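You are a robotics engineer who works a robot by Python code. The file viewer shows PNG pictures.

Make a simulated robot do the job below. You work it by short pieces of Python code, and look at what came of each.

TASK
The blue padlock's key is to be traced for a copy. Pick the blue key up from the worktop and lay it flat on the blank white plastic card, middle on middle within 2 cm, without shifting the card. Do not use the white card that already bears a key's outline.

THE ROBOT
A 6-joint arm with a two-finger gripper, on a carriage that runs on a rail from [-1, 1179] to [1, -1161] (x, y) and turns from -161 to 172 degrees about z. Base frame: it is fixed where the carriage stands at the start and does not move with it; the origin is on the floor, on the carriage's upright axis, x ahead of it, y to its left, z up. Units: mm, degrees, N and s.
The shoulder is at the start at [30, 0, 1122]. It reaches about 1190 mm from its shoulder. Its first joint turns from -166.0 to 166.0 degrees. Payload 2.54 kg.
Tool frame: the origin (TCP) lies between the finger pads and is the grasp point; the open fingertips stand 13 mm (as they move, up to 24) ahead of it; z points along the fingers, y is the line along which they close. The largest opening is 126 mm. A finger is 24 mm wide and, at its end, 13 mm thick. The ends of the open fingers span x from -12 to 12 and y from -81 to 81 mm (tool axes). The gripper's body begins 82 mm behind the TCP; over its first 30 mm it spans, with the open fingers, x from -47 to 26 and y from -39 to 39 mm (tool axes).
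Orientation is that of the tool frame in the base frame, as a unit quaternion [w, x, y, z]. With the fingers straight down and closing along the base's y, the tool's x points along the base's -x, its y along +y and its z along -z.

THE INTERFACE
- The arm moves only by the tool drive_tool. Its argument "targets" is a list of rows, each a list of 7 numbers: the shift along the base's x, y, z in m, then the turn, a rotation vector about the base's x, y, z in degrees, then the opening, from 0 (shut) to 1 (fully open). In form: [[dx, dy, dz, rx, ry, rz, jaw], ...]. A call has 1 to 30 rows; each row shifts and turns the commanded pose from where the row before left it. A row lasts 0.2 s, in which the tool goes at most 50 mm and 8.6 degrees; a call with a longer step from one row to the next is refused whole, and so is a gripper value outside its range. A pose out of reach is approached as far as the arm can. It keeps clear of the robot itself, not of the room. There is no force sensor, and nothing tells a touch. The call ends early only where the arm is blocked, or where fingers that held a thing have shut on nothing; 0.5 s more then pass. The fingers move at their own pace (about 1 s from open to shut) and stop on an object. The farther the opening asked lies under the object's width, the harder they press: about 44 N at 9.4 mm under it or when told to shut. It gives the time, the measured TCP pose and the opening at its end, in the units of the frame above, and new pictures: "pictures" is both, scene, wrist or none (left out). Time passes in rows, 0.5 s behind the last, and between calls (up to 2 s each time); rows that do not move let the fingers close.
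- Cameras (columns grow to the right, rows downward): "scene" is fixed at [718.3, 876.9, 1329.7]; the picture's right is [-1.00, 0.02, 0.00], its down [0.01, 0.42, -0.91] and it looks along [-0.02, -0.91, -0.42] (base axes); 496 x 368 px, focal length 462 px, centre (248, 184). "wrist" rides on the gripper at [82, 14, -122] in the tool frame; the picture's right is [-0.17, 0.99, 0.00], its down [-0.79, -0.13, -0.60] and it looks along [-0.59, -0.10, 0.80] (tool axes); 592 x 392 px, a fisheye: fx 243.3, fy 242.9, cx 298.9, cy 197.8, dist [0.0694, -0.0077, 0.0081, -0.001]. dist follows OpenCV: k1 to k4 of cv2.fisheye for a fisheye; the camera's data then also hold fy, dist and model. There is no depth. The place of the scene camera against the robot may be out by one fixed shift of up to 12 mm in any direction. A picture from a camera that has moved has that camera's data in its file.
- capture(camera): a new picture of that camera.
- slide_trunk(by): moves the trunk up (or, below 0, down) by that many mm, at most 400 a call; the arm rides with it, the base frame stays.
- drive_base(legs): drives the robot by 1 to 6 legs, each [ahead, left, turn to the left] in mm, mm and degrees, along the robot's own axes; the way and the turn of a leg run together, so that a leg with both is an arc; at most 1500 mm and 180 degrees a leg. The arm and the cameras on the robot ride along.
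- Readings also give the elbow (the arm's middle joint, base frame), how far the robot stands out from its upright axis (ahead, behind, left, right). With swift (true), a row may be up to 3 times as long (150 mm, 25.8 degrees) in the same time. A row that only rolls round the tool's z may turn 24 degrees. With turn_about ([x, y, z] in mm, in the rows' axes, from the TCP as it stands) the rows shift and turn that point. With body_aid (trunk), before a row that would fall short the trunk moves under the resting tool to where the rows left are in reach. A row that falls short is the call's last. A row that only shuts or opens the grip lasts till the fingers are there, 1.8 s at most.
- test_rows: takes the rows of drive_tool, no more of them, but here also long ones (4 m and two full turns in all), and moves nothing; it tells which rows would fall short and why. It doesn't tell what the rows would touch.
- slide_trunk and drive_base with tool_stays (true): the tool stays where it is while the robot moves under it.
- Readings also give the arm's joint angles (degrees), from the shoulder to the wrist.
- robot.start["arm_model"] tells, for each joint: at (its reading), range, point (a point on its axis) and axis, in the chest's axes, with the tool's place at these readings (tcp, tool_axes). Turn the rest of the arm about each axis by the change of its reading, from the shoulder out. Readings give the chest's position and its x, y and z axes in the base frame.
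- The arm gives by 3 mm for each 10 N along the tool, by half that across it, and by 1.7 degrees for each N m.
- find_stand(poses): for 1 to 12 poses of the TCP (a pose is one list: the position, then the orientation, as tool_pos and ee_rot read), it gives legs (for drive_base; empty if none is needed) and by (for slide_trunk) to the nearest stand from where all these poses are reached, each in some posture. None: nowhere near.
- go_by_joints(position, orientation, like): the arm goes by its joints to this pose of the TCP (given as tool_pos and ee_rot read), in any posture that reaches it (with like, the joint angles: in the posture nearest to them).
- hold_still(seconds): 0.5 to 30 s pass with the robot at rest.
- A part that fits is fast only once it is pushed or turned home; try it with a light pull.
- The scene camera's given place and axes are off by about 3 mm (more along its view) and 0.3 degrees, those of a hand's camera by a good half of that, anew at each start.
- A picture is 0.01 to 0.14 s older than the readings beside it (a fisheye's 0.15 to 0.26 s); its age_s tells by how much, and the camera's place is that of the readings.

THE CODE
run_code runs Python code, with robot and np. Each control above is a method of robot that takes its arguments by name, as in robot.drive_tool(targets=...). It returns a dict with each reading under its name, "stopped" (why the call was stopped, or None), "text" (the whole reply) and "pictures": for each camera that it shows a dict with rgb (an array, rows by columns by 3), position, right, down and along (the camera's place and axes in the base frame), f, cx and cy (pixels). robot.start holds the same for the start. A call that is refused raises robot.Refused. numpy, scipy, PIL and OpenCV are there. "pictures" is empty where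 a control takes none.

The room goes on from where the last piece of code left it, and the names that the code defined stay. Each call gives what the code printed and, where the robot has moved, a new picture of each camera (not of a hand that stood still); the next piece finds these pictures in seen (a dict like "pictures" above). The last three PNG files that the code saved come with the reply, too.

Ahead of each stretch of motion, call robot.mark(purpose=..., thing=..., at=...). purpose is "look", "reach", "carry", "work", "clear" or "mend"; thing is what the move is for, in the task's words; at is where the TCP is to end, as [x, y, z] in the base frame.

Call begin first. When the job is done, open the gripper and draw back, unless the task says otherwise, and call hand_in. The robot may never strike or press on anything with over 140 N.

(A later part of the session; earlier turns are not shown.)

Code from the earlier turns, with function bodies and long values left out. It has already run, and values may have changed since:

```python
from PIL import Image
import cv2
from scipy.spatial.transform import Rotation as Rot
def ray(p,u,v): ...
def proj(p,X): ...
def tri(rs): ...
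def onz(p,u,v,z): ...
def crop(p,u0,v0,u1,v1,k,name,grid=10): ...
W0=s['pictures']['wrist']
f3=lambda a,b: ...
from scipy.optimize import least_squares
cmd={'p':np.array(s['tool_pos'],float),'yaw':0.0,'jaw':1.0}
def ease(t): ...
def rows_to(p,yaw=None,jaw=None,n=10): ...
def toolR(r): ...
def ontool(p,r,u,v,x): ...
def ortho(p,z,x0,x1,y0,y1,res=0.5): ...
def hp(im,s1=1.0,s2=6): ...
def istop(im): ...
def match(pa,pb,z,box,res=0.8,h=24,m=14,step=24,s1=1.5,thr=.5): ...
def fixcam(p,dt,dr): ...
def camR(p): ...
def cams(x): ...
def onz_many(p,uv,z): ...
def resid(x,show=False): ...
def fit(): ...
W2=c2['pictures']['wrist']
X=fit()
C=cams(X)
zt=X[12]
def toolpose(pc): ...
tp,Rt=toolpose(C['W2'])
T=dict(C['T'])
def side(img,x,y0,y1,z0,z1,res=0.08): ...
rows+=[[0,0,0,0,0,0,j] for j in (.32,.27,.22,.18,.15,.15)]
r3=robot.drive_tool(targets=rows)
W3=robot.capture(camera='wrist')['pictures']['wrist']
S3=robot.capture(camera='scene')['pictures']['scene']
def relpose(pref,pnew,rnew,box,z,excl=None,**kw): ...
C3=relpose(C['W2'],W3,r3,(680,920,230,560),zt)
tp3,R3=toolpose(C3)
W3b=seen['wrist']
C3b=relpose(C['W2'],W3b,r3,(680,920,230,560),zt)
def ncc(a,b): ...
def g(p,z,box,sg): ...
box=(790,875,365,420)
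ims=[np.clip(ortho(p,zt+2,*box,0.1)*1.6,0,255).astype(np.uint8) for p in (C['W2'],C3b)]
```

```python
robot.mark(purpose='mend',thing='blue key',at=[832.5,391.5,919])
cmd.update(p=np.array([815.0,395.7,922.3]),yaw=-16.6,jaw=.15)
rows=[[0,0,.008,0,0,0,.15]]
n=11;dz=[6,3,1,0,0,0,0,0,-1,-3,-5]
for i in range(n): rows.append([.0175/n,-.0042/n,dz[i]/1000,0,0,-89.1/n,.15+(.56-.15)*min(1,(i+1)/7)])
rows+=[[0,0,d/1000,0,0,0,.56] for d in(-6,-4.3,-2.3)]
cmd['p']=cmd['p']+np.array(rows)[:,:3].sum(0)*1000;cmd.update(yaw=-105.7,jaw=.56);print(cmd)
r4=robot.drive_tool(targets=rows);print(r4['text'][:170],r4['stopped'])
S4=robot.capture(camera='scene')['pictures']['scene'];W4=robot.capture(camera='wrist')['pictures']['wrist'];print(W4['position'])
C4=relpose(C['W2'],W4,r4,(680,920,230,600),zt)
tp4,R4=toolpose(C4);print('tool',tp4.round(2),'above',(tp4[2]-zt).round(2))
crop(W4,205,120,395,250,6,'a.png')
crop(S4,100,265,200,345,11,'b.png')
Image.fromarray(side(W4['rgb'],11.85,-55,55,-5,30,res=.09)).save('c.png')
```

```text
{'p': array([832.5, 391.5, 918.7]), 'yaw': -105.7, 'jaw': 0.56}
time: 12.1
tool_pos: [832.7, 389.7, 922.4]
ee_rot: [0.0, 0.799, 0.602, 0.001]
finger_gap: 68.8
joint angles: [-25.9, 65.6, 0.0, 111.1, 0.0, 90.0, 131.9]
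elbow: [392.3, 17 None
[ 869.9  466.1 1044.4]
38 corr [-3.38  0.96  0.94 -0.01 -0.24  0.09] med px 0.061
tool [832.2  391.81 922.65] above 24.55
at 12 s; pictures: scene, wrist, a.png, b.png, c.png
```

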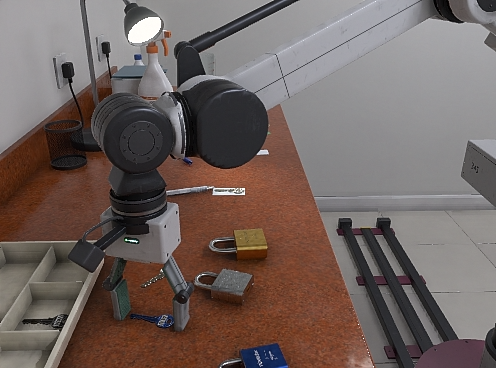

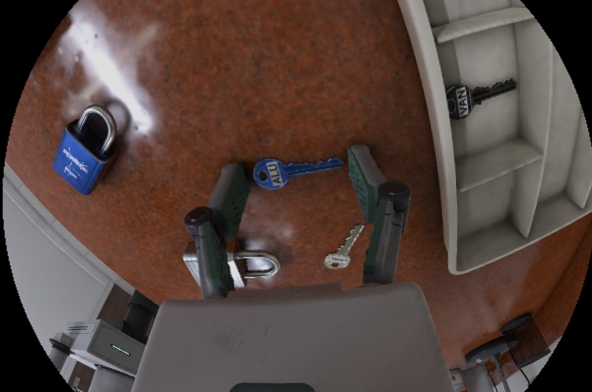

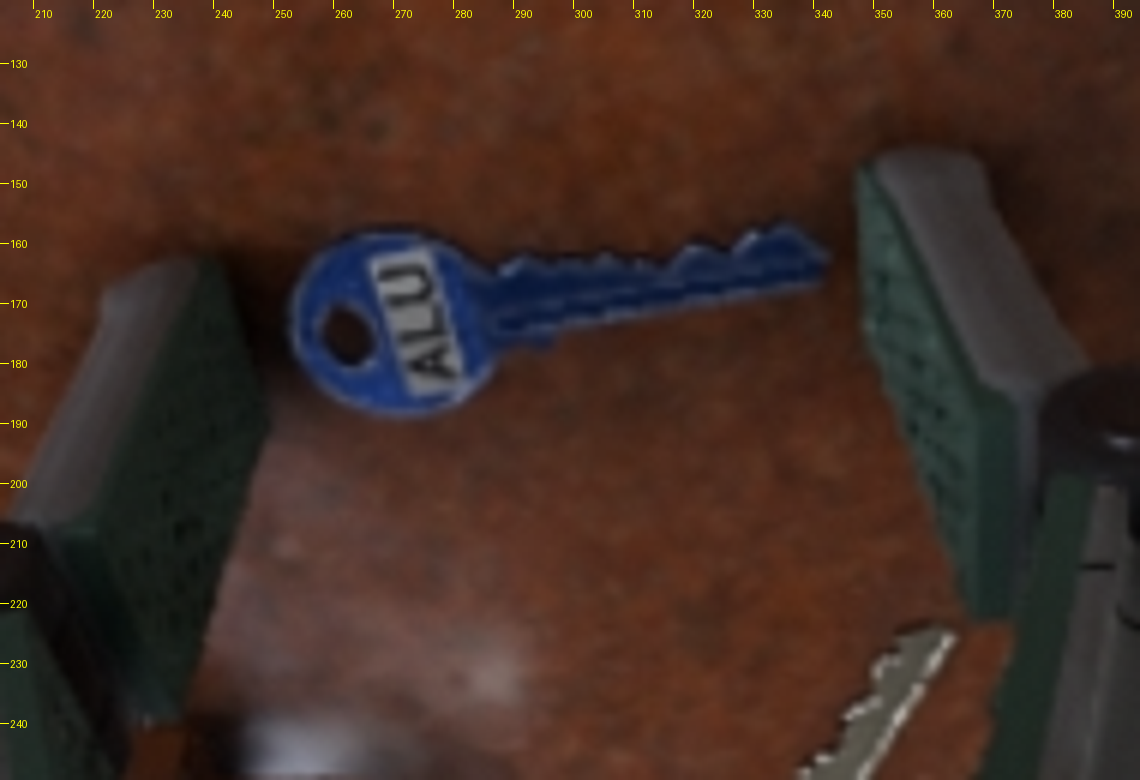

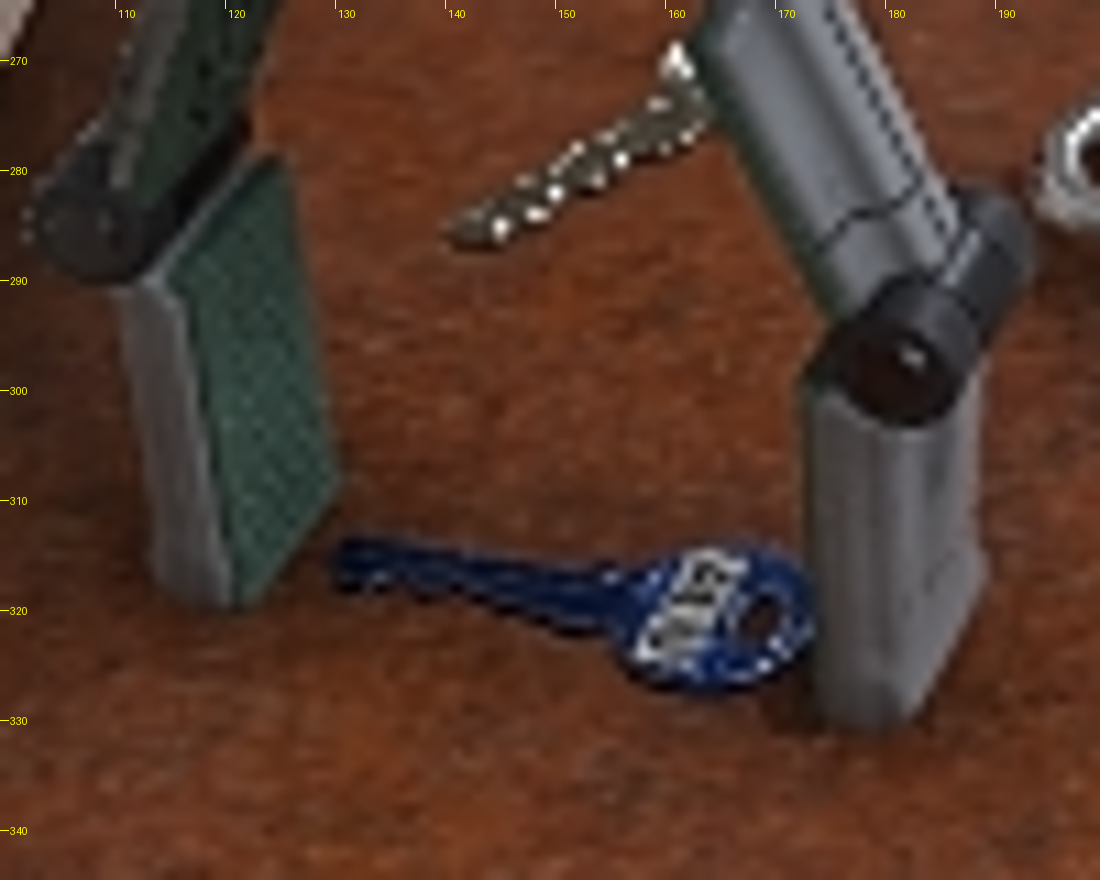

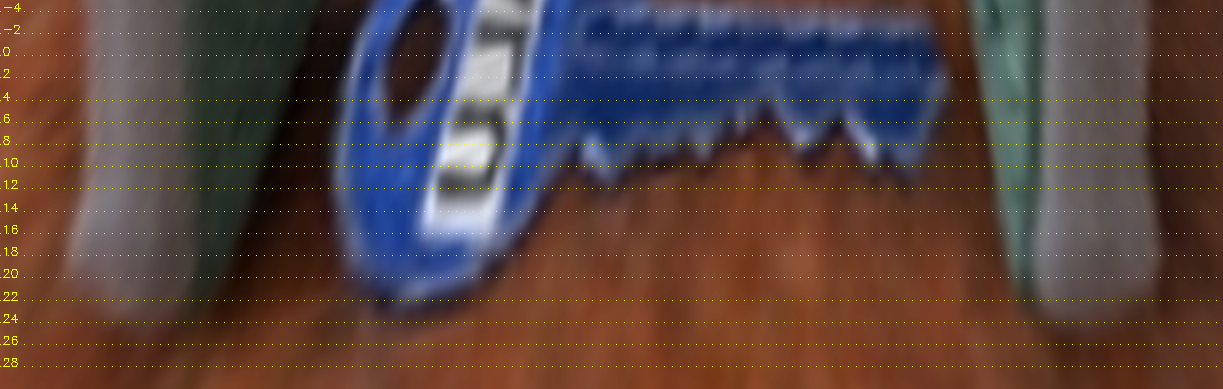

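```python
W4b=seen['wrist'];print(W4b['position'])
C4b=relpose(C4,W4b,r4,(700,915,300,560),zt);tp4,R4=toolpose(C4b);print('now',tp4.round(2),R4.round(4))
def top(img,z,x0=-22,x1=22,y0=-55,y1=55,res=.09,gain=1.8):
    xs=np.arange(x1,x0,-res);ys=np.arange(y0,y1,res);Xx,Y=np.meshgrid(xs,ys,indexing='ij')
    uv=proj(T,np.stack([Xx.ravel(),Y.ravel(),np.full(Y.size,z)],1)).astype(np.float32)
    im=np.clip(cv2.remap(img,uv[:,0].reshape(Y.shape),uv[:,1].reshape(Y.shape),cv2.INTER_CUBIC)*gain,0,255).astype(np.uint8)
    for y in range(y0,y1,5):
        j=int((y-y0)/res);im[::8,j]=255;cv2.putText(im,str(y),(j,12),0,.4,(255,255,0))
    im[int(x1/res),::8]=255
    return im
Image.fromarray(np.vstack([top(W4b['rgb'],23),top(W3['rgb'],23)])).save('a.png')
```

```text
[ 869.9  466.1 1044.4]
78 corr [-3.4   0.96  0.98 -0.   -0.25  0.09] med px 0.025
now [832.2  391.81 922.68] [[ 0.2744  0.9616  0.0048]
 [ 0.9616 -0.2743 -0.0017]
 [-0.0003  0.0052 -0.9999]]
at 12 s; pictures: a.png
```

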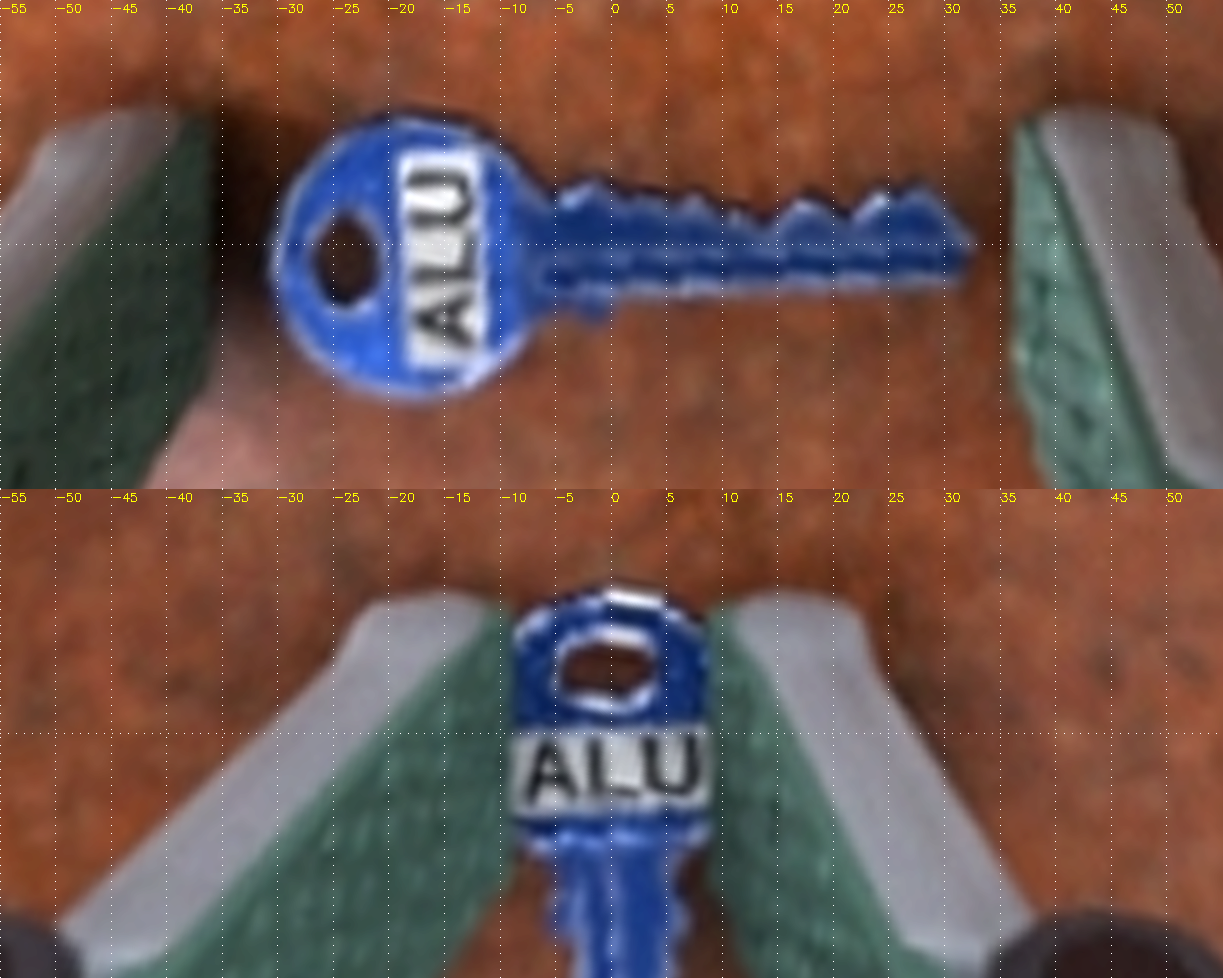

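```python
robot.mark(purpose='mend',thing='blue key',at=[833,391.4,922])
rows=[[.0005,-.0001,.0008,0,0,0,.52],[0,0,0,0,0,0,.472],[0,0,0,0,0,0,.472]]
cmd['p']=cmd['p']+np.array(rows)[:,:3].sum(0)*1000;cmd['jaw']=.472
r5=robot.drive_tool(targets=rows);print(r5['text'][:170],r5['stopped'])
S5=robot.capture(camera='scene')['pictures']['scene'];W5=robot.capture(camera='wrist')['pictures']['wrist'];print(W5['position'])
C5=relpose(C4,W5,r5,(700,915,300,560),zt);tp5,R5=toolpose(C5);print('now',tp5.round(2))
Image.fromarray(np.vstack([top(W4b['rgb'],23),top(W5['rgb'],23)])).save('a.png')
crop(S5,100,265,200,345,11,'b.png')
```

```text
time: 13.3
tool_pos: [832.5, 390.7, 924.1]
ee_rot: [-0.003, 0.798, 0.603, -0.003]
finger_gap: 58.7
joint angles: [-25.8, 65.8, 0.0, 110.6, 0.3, 90.4, 131.5]
elbow: [398.3 None
[ 869.7  465.  1046.1]
78 corr [-2.59  1.95 -0.49  0.05 -0.42  0.1 ] med px 0.033
now [832.56 391.58 923.05]
at 13 s; pictures: scene, wrist, a.png, b.png
```

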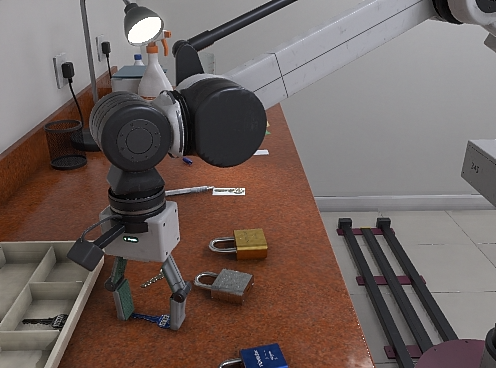

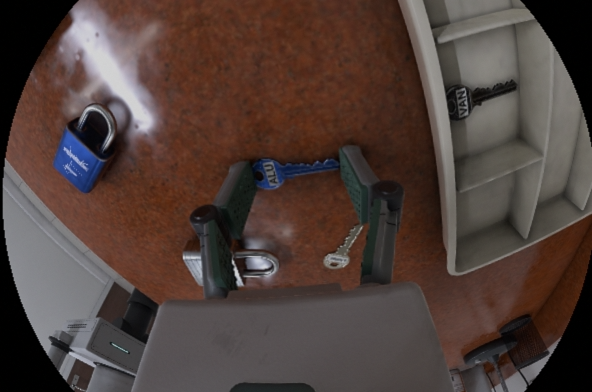

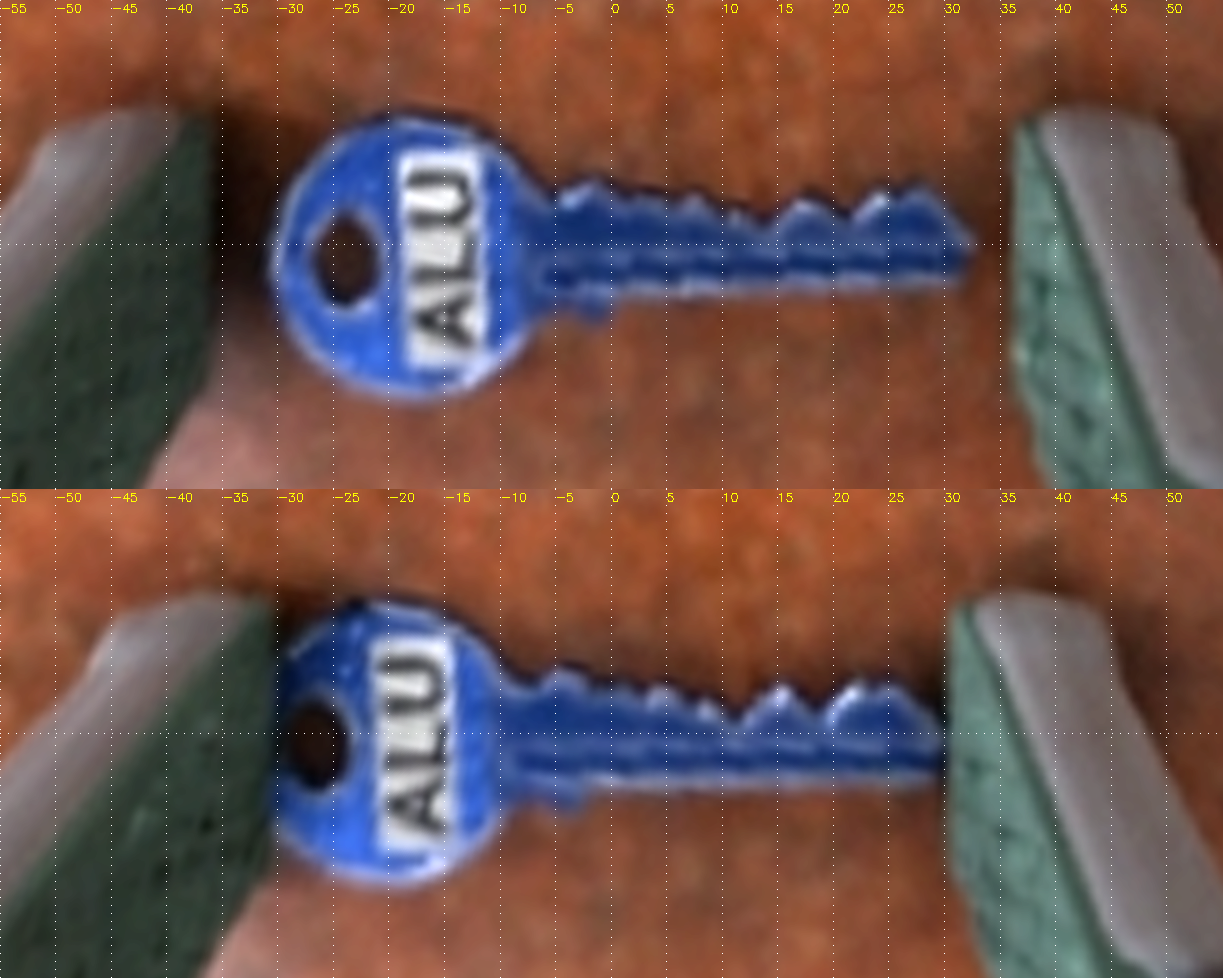

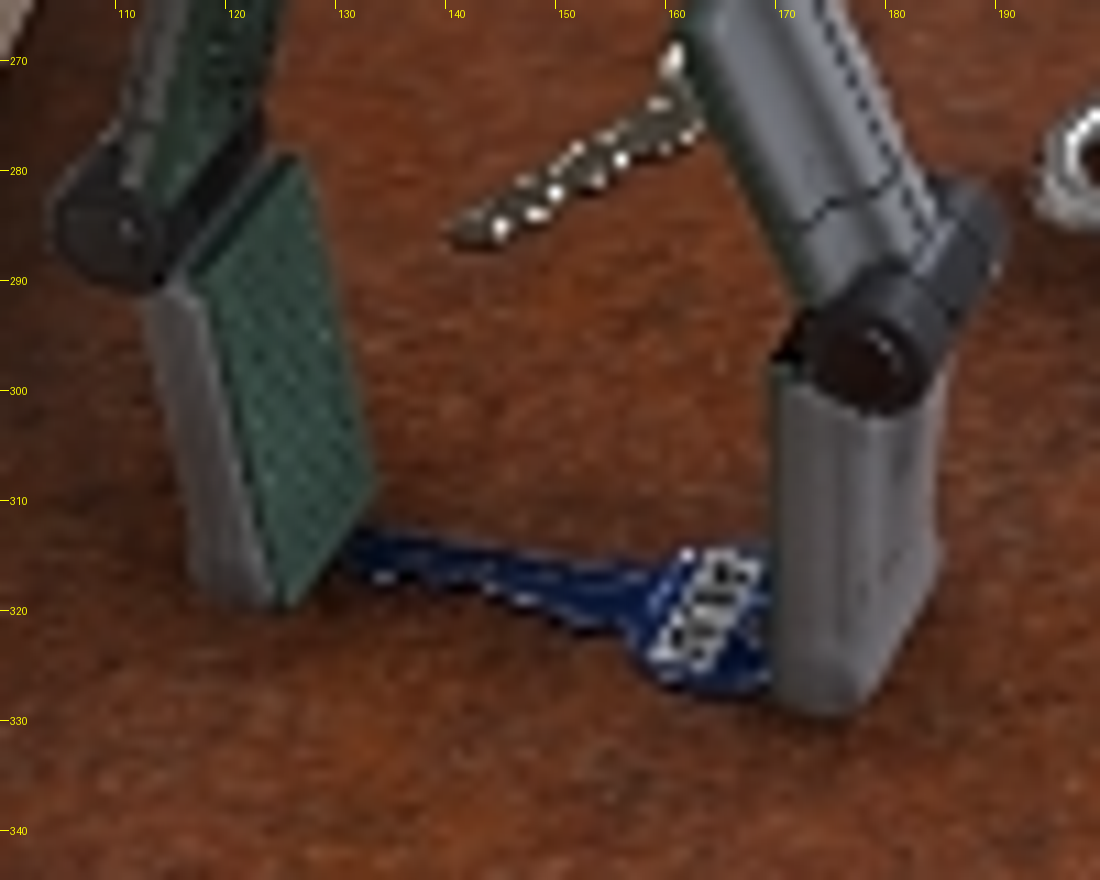

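```python
print('tilt 4->5 (tool axes)',Rot.from_matrix(R4.T@R5).as_rotvec(degrees=True).round(2))
for nm,t_,R_,h in(('4',tp4,R4,41),('5',tp5,R5,35.5),('3',tp3,R3,15)):
    print(nm,[((t_+R_@[0,y,0])[2]-zt).round(2) for y in(-h,h)])
def rodview(p,z,res=.1):
    c=np.array([832.5,391.5,z]);a=np.array([np.cos(np.radians(-15.7)),np.sin(np.radians(-15.7)),0]);b=np.array([-a[1],a[0],0])
    Bb,A=np.meshgrid(np.arange(16,-16,-res),np.arange(-50,50,res),indexing='ij')
    uv=proj(p,c+A.reshape(-1,1)*a+Bb.reshape(-1,1)*b).astype(np.float32)
    im=np.clip(cv2.remap(p['rgb'],uv[:,0].reshape(A.shape),uv[:,1].reshape(A.shape),cv2.INTER_CUBIC)*1.7,0,255).astype(np.uint8)
    return im,A,Bb
def SS(p):q=dict(C['S']);q['rgb']=p['rgb'];return q
ims=[]
for nm,p,sh in(('W4',C4b,0),('W5',C5,-2.3),('S4',SS(S4),0),('S5',SS(S5),-2.3)):
    im,A,Bb=rodview(p,zt+2);f=im.astype(float);m=(f[...,2]>f[...,0]*.85)
    print(nm,[round(float(Bb[m&(abs(A-sh-a)<2.5)].mean()),2) for a in(-16,-3,5,12,19,25)])
    im[160,::8]=255;im[::8,::50]=255;ims.append(im)
Image.fromarray(np.vstack(ims)).save('a.png')
crop(W5,225,145,305,205,14,'b.png')
```

```text
tilt 4->5 (tool axes) [ 0.31 -0.05 -0.31]
4 [np.float64(24.37), np.float64(24.8)]
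5 [np.float64(24.95), np.float64(24.94)]
3 [np.float64(24.2), np.float64(24.16)]
W4 [-0.68, -0.1, 0.2, -0.4, 0.12, 0.77]
W5 [-0.88, -0.53, -0.28, -0.99, -0.36, 0.19]
S4 [-0.47, 0.33, 0.51, -0.1, 0.49, 1.2]
S5 [-0.8, -0.37, -0.28, -0.94, -0.68, -0.24]
at 13 s; pictures: a.png, b.png
```

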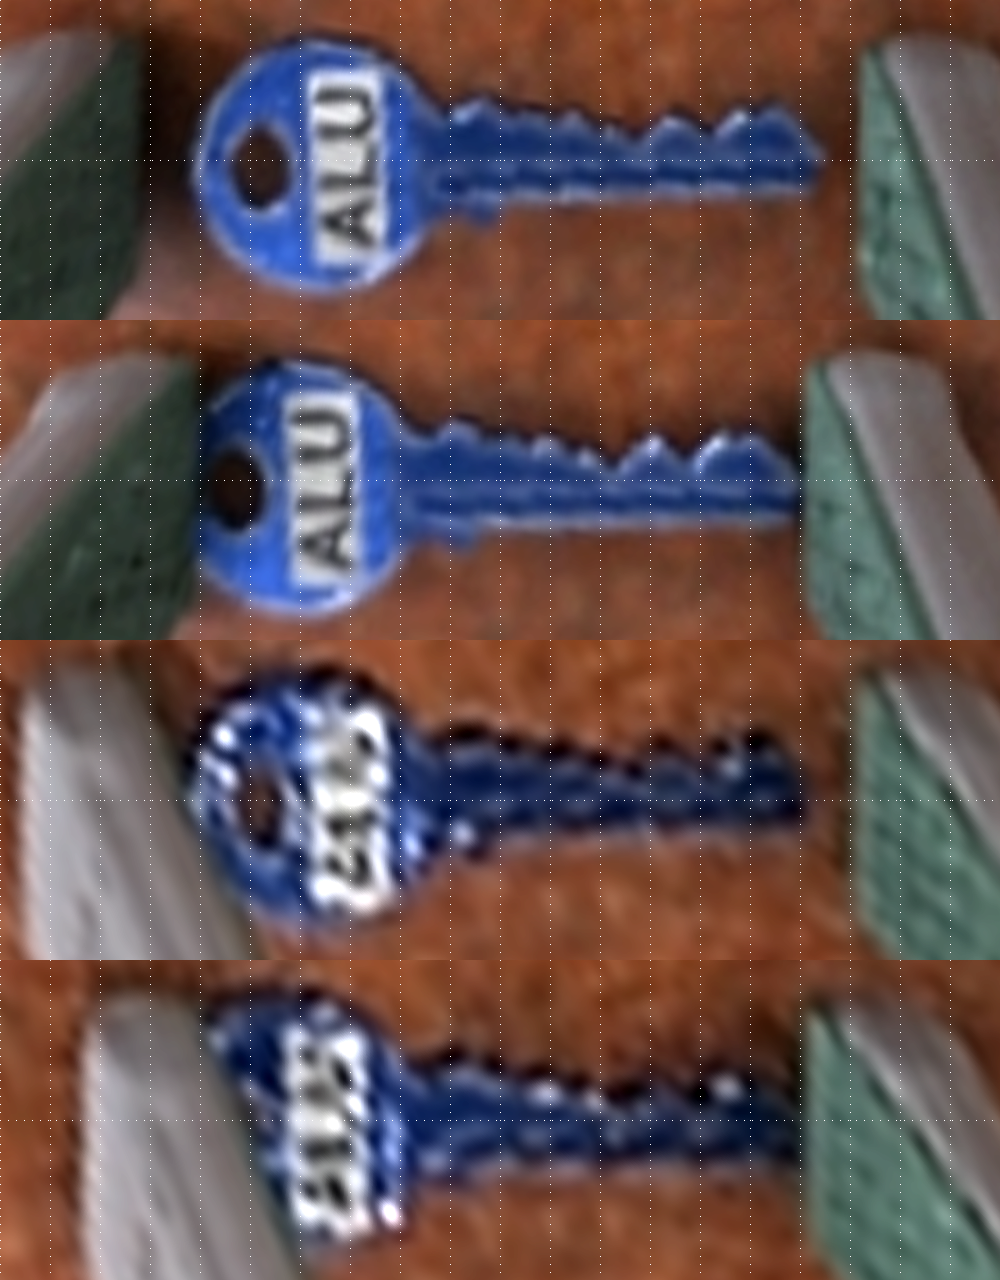

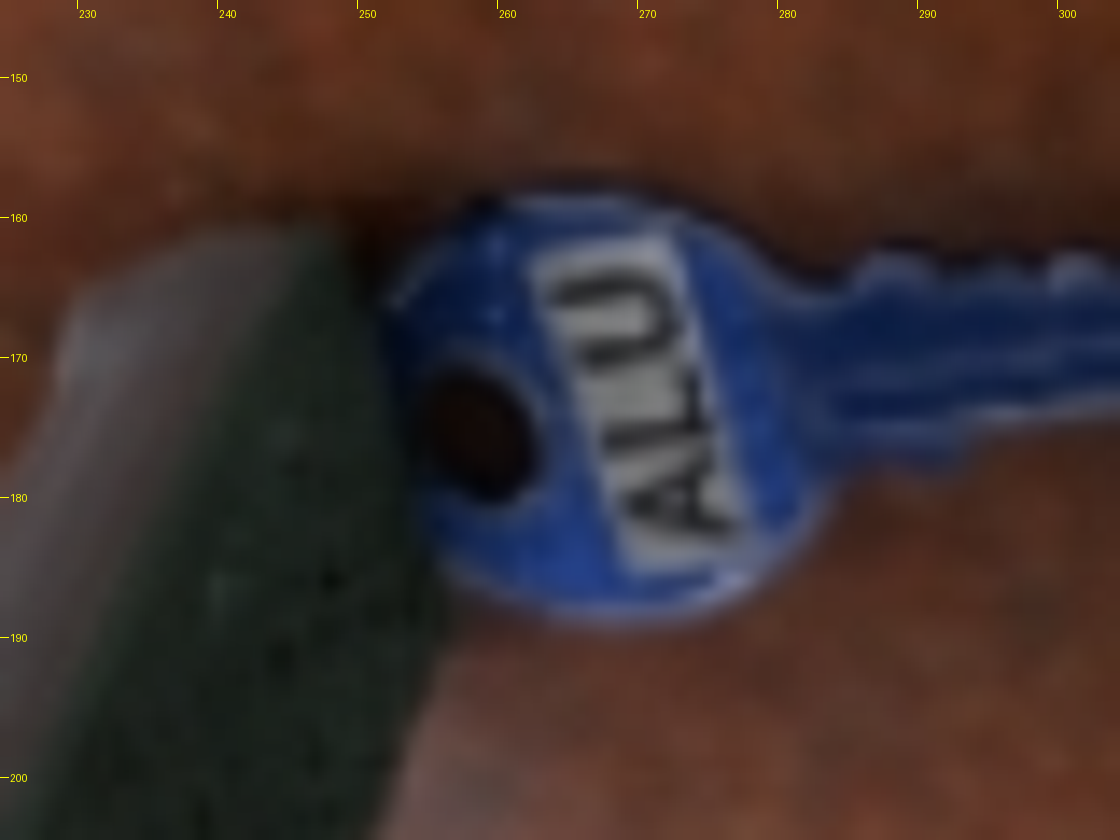

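```python
robot.mark(purpose='carry',thing='blue key',at=[833,391.4,938])
r6=robot.drive_tool(targets=rows_to([cmd['p'][0],cmd['p'][1],938],n=4));print(r6['text'][:170],r6['stopped'])
S6=robot.capture(camera='scene')['pictures']['scene'];W6=robot.capture(camera='wrist')['pictures']['wrist'];print(W6['position'])
C6=relpose(C4,W6,r6,(700,915,300,560),zt);tp6,R6=toolpose(C6);print('now',tp6.round(2))
Image.fromarray(np.vstack([top(W5['rgb'],23),top(W6['rgb'],23)])).save('a.png')
crop(S6,100,255,200,335,11,'b.png')
```

```text
time: 14.5
tool_pos: [834.0, 390.2, 940.0]
ee_rot: [-0.001, 0.797, 0.604, 0.0]
finger_gap: 57.9
joint angles: [-25.8, 64.7, 0.0, 109.4, 0.1, 90.1, 131.5]
elbow: [394.9, 1 None
[ 869.3  465.7 1062.8]
77 corr [-1.78  1.51 -2.21  0.13 -0.33  0.1 ] med px 0.042
now [833.32 391.81 937.96]
at 15 s; pictures: scene, wrist, a.png, b.png
```

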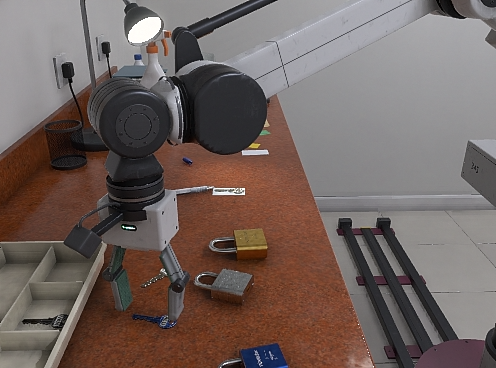

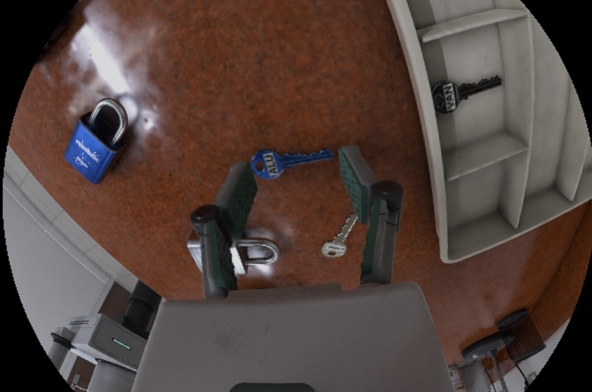

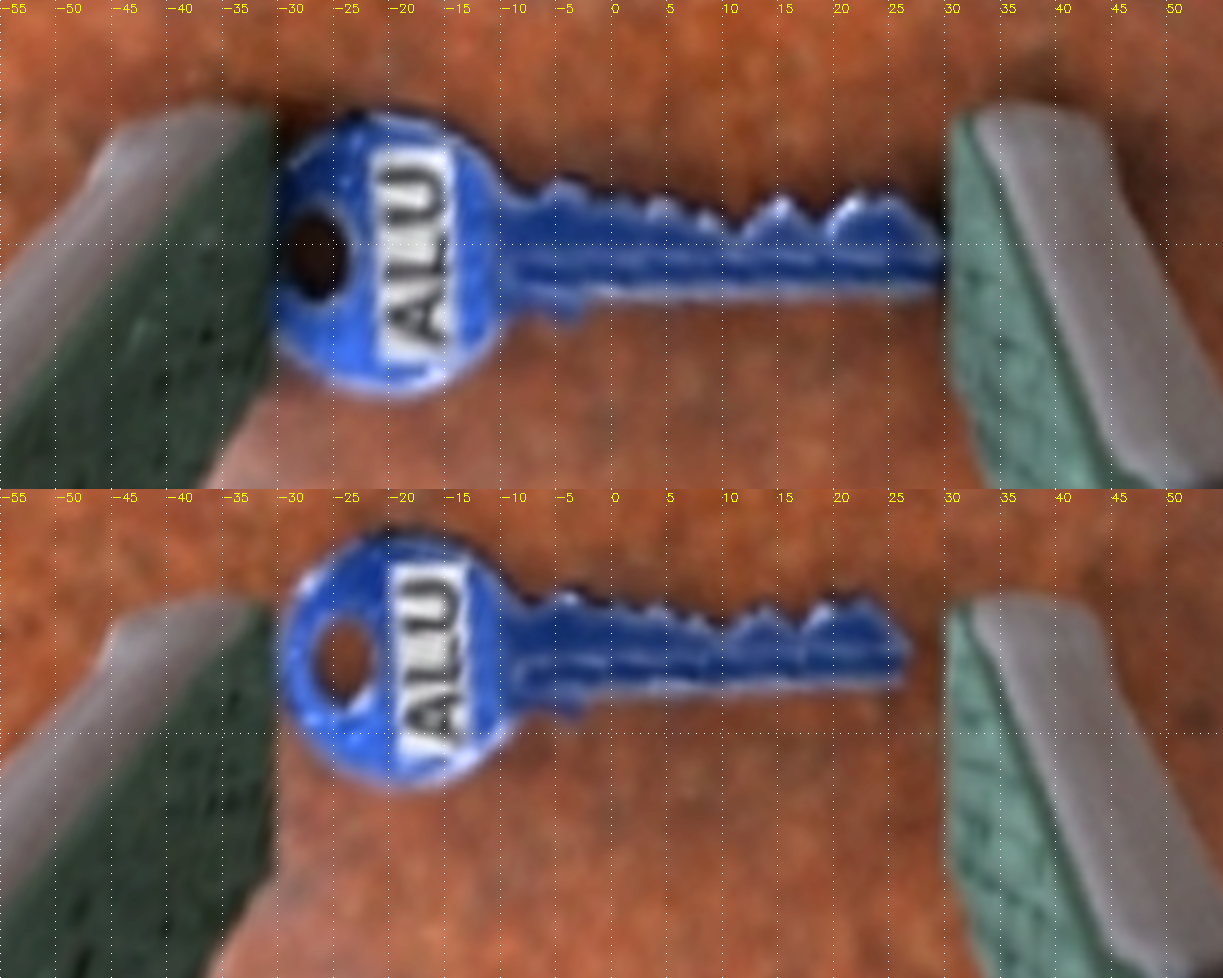

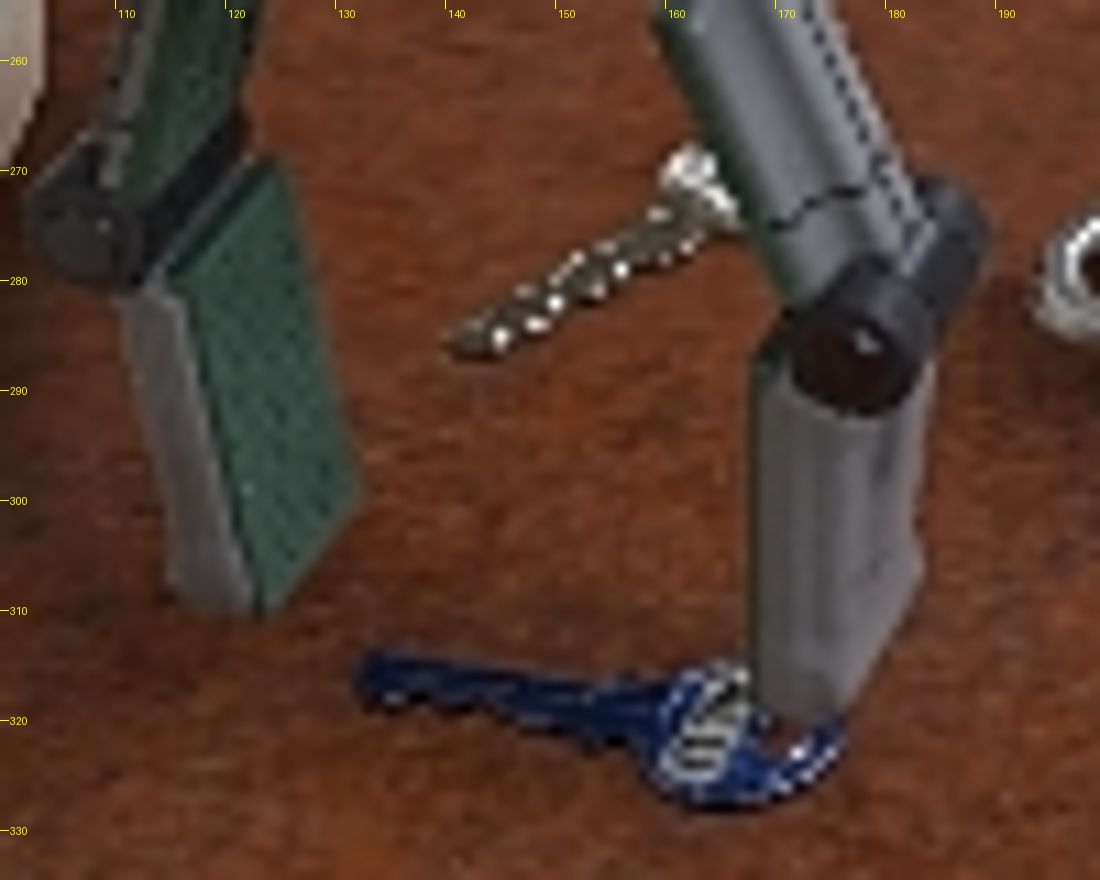

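```python
z=zt+1.5
for uv in((250.3,165.5),(333.3,153.3)):
    q=onz(C6,*uv,z);print(q.round(1),(R6.T@(q-tp6)).round(1))
robot.mark(purpose='mend',thing='blue key',at=[833,391.2,922])
rows=[[0,-.0001,-.004,0,0,0,.59],[0,-.0002,-.006,0,0,0,.59],[0,-.0002,-.005,0,0,0,.59],[0,0,-.003,0,0,0,.59],[0,0,0,0,0,0,.59],[0,0,0,0,0,0,.555],[0,0,0,0,0,0,.524]]
cmd['p']=cmd['p']+np.array(rows)[:,:3].sum(0)*1000;cmd['jaw']=.524
r7=robot.drive_tool(targets=rows);print(cmd,r7['text'][:170],r7['stopped'])
S7=robot.capture(camera='scene')['pictures']['scene'];W7=robot.capture(camera='wrist')['pictures']['wrist'];print(W7['position'])
C7=relpose(C4,W7,r7,(700,915,300,560),zt);tp7,R7=toolpose(C7);print('now',tp7.round(2),[((tp7+R7@[0,y,0])[2]-zt).round(2) for y in(-38,38)])
Image.fromarray(np.vstack([top(W4b['rgb'],23),top(W7['rgb'],23)])).save('a.png')
ims=[rodview(p,zt+2)[0] for p in (C4b,C6,C7,SS(S7))]
for im in ims: im[160,::8]=255;im[::8,::50]=255
Image.fromarray(np.vstack(ims)).save('b.png')
```

```text
[799.8 401.4 899.6] [  0.3 -35.   38.3]
[860.4 384.2 899.6] [ 0.  28.  38.4]
{'p': array([833. , 390.9, 920. ]), 'yaw': -105.7, 'jaw': 0.524} time: 16.3
tool_pos: [832.6, 388.5, 923.1]
ee_rot: [-0.001, 0.797, 0.604, 0.0]
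finger_gap: 64.8
joint angles: [-25.8, 65.6, 0.0, 111.0, 0.1, 90.1, 131.5]
elbow: [398.2, 1 None
[ 868.3  464.9 1044.6]
79 corr [-1.32  1.4  -0.72 -0.02 -0.31 -0.05] med px 0.032
now [832.87 390.83 921.27] [np.float64(23.02), np.float64(23.33)]
at 16 s; pictures: scene, wrist, a.png, b.png
```

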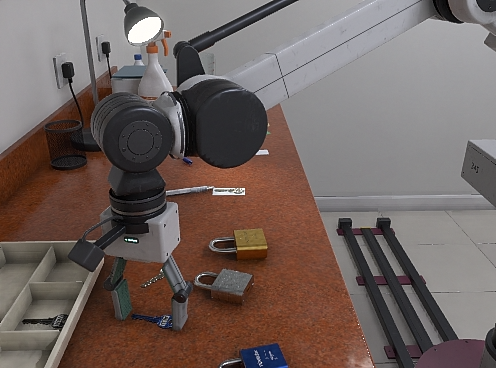

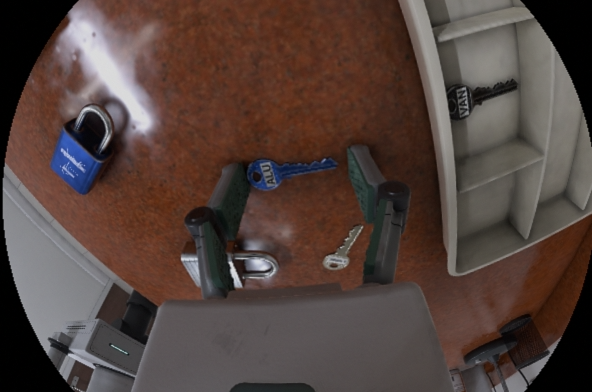

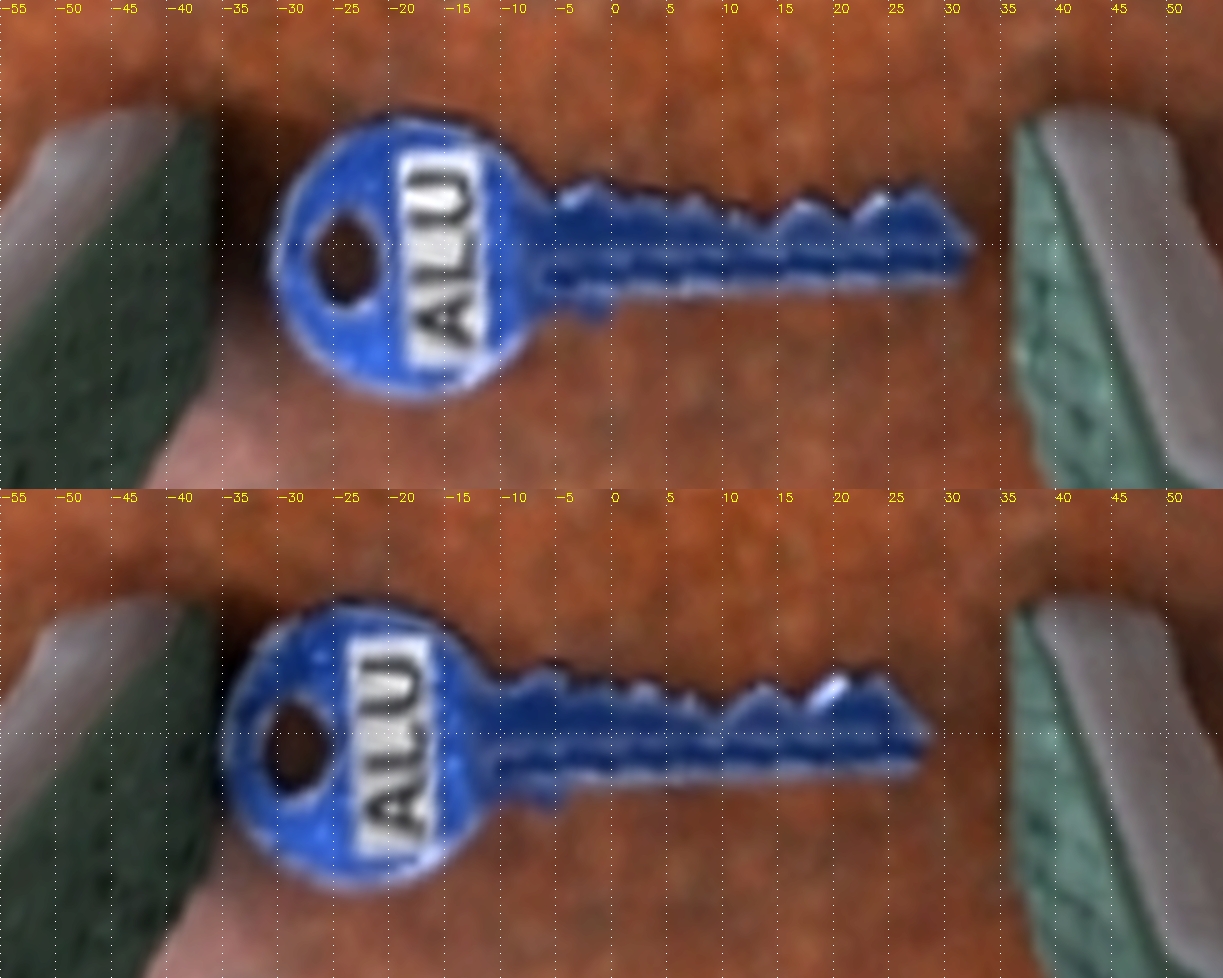

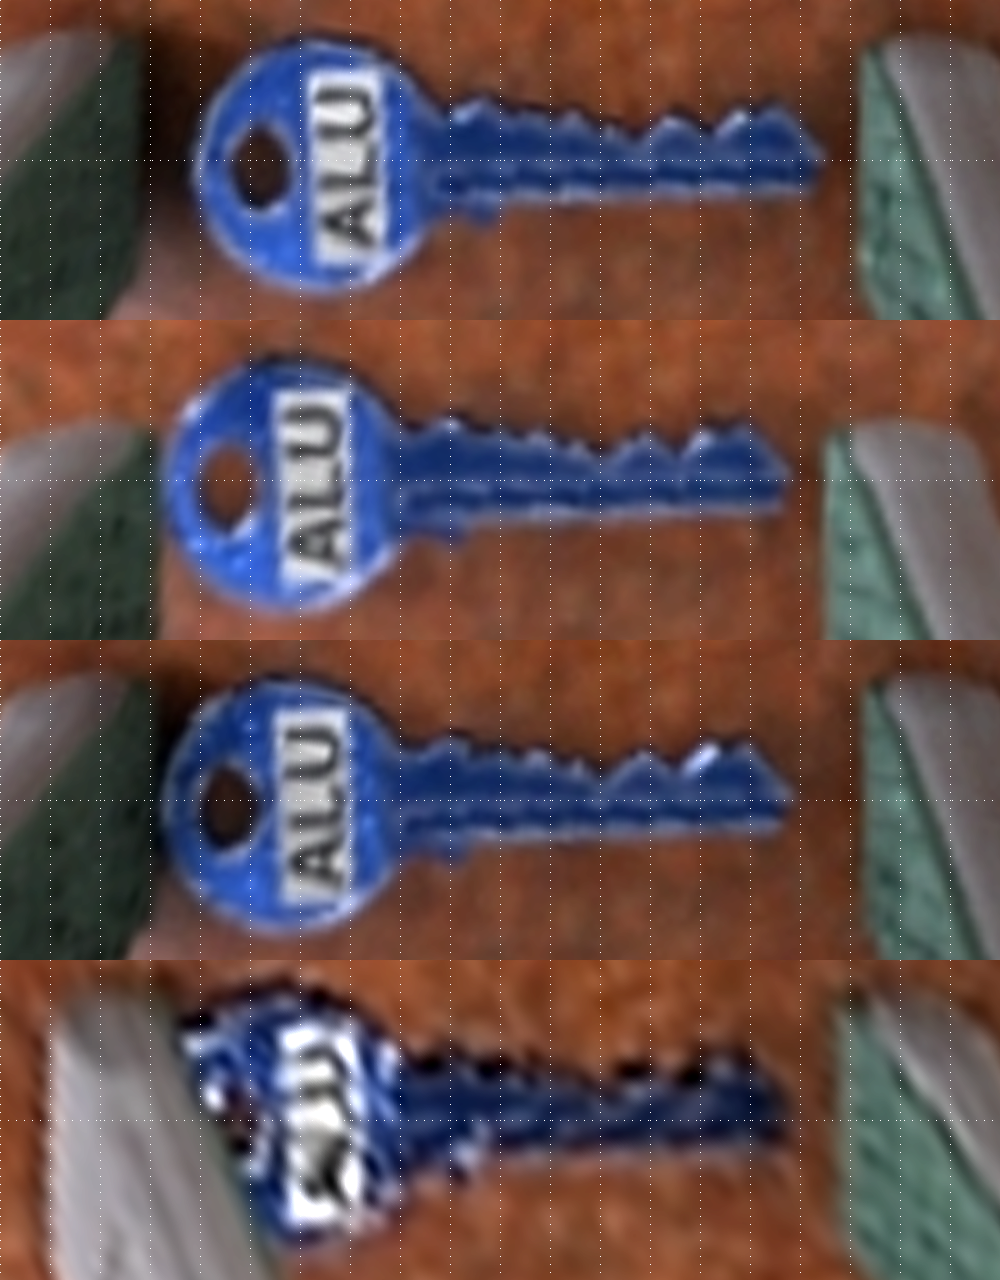

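```python
W7b=seen['wrist'];S7b=seen['scene'];print(W7b['position'])
C7b=relpose(C4,W7b,r7,(700,915,300,560),zt);tp7,R7=toolpose(C7b);print('now',tp7.round(2),[((tp7+R7@[0,y,0])[2]-zt).round(2) for y in(-38,38)])
Image.fromarray(np.vstack([top(W7['rgb'],23),top(W7b['rgb'],23)])).save('a.png')
ims=[rodview(p,zt+2)[0] for p in (C5,C7,C7b,SS(S7b))]
for im in ims: im[160,::8]=255;im[::8,::50]=255
Image.fromarray(np.vstack(ims)).save('b.png')
# height of the gripper's body in the scene pictures
def shift(a,b,box):
    u0,v0,u1,v1=box;k=8
    A=cv2.resize(a['rgb'][v0:v1,u0:u1].astype(np.float32).mean(2),None,fx=k,fy=k,interpolation=cv2.INTER_CUBIC)
    B=cv2.resize(b['rgb'][v0-16:v1+6,u0-6:u1+6].astype(np.float32).mean(2),None,fx=k,fy=k,interpolation=cv2.INTER_CUBIC)
    c=cv2.matchTemplate(B,A,cv2.TM_CCOEFF_NORMED);y,x=np.unravel_index(c.argmax(),c.shape);return x/k-6,y/k-16,round(c.max(),3)
for n,q in(('5',S5),('6',S6),('7',S7),('7b',S7b)):print(n,shift(S4,q,(118,228,165,258)))
```

```text
[ 868.3  464.9 1044.6]
79 corr [-1.35  1.36 -0.65 -0.01 -0.33 -0.05] med px 0.031
now [832.87 390.83 921.31] [np.float64(23.05), np.float64(23.37)]
5 (np.float64(-0.875), np.float64(-1.25), np.float32(0.961))
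6 (np.float64(-2.875), np.float64(-13.0), np.float32(0.968))
7 (np.float64(-0.375), np.float64(-0.625), np.float32(0.96))
7b (np.float64(-0.375), np.float64(-0.625), np.float32(0.961))
at 16 s; pictures: a.png, b.png
```

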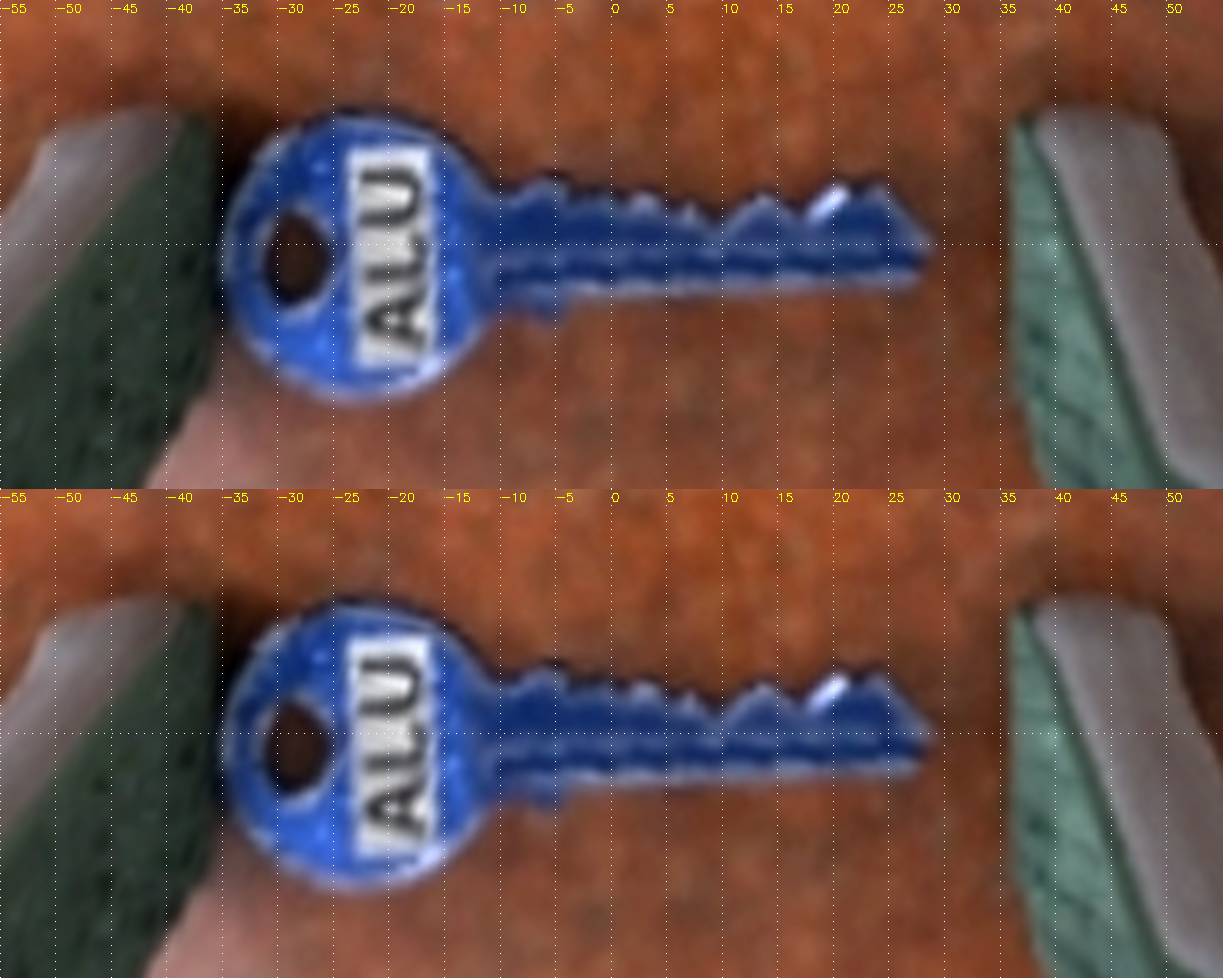

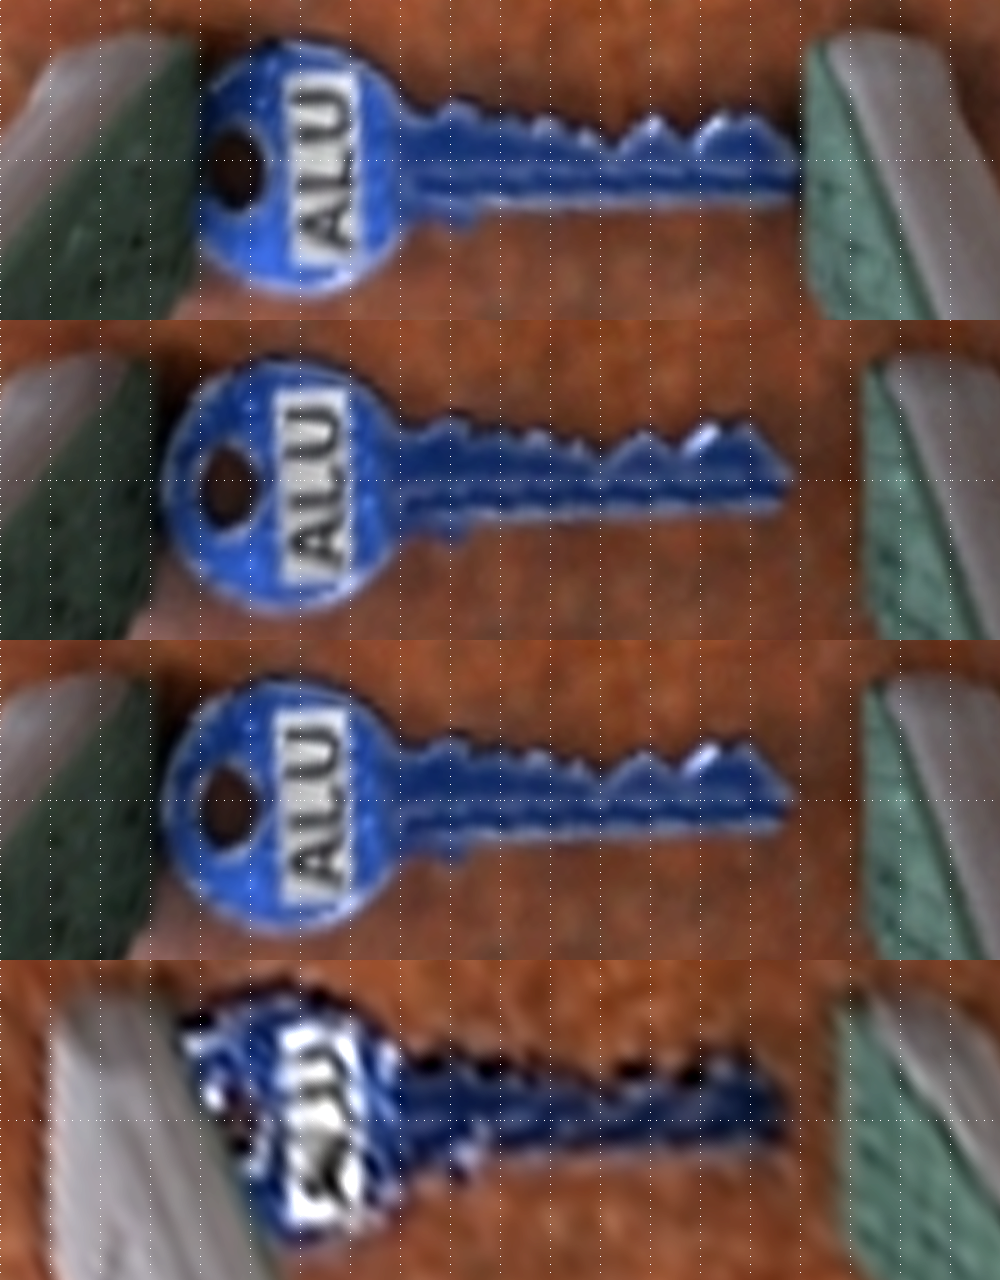

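```python
def fresh():
    r=robot.hold_still(seconds=.5);S=robot.capture(camera='scene')['pictures']['scene'];W=robot.capture(camera='wrist')['pictures']['wrist']
    print(r['time'],r['tool_pos'],r['ee_rot'],r['finger_gap'],W['position'],W['age_s']);return r,S,W
r8,S8,W8=fresh()
C8=relpose(C4,W8,r8,(700,915,300,560),zt);tp8,R8=toolpose(C8);print('now',tp8.round(2),[((tp8+R8@[0,y,0])[2]-zt).round(2) for y in(-38,38)])
Image.fromarray(np.vstack([top(W7b['rgb'],22),top(W8['rgb'],22)])).save('a.png')
ims=[rodview(p,zt+2)[0] for p in (C7b,C8,SS(S8))]
for im in ims: im[160,::8]=255;im[::8,::50]=255
Image.fromarray(np.vstack(ims)).save('b.png')
```

```text
16.8 [832.6, 388.5, 923.1] [0.0, 0.797, 0.604, 0.0] 64.8 [ 868.2  464.9 1044.6] 0.19
80 corr [-1.54  1.39 -0.38  0.02 -0.3  -0.03] med px 0.032
now [832.66 390.88 921.56] [np.float64(23.28), np.float64(23.63)]
at 17 s; pictures: scene, wrist, a.png, b.png
```

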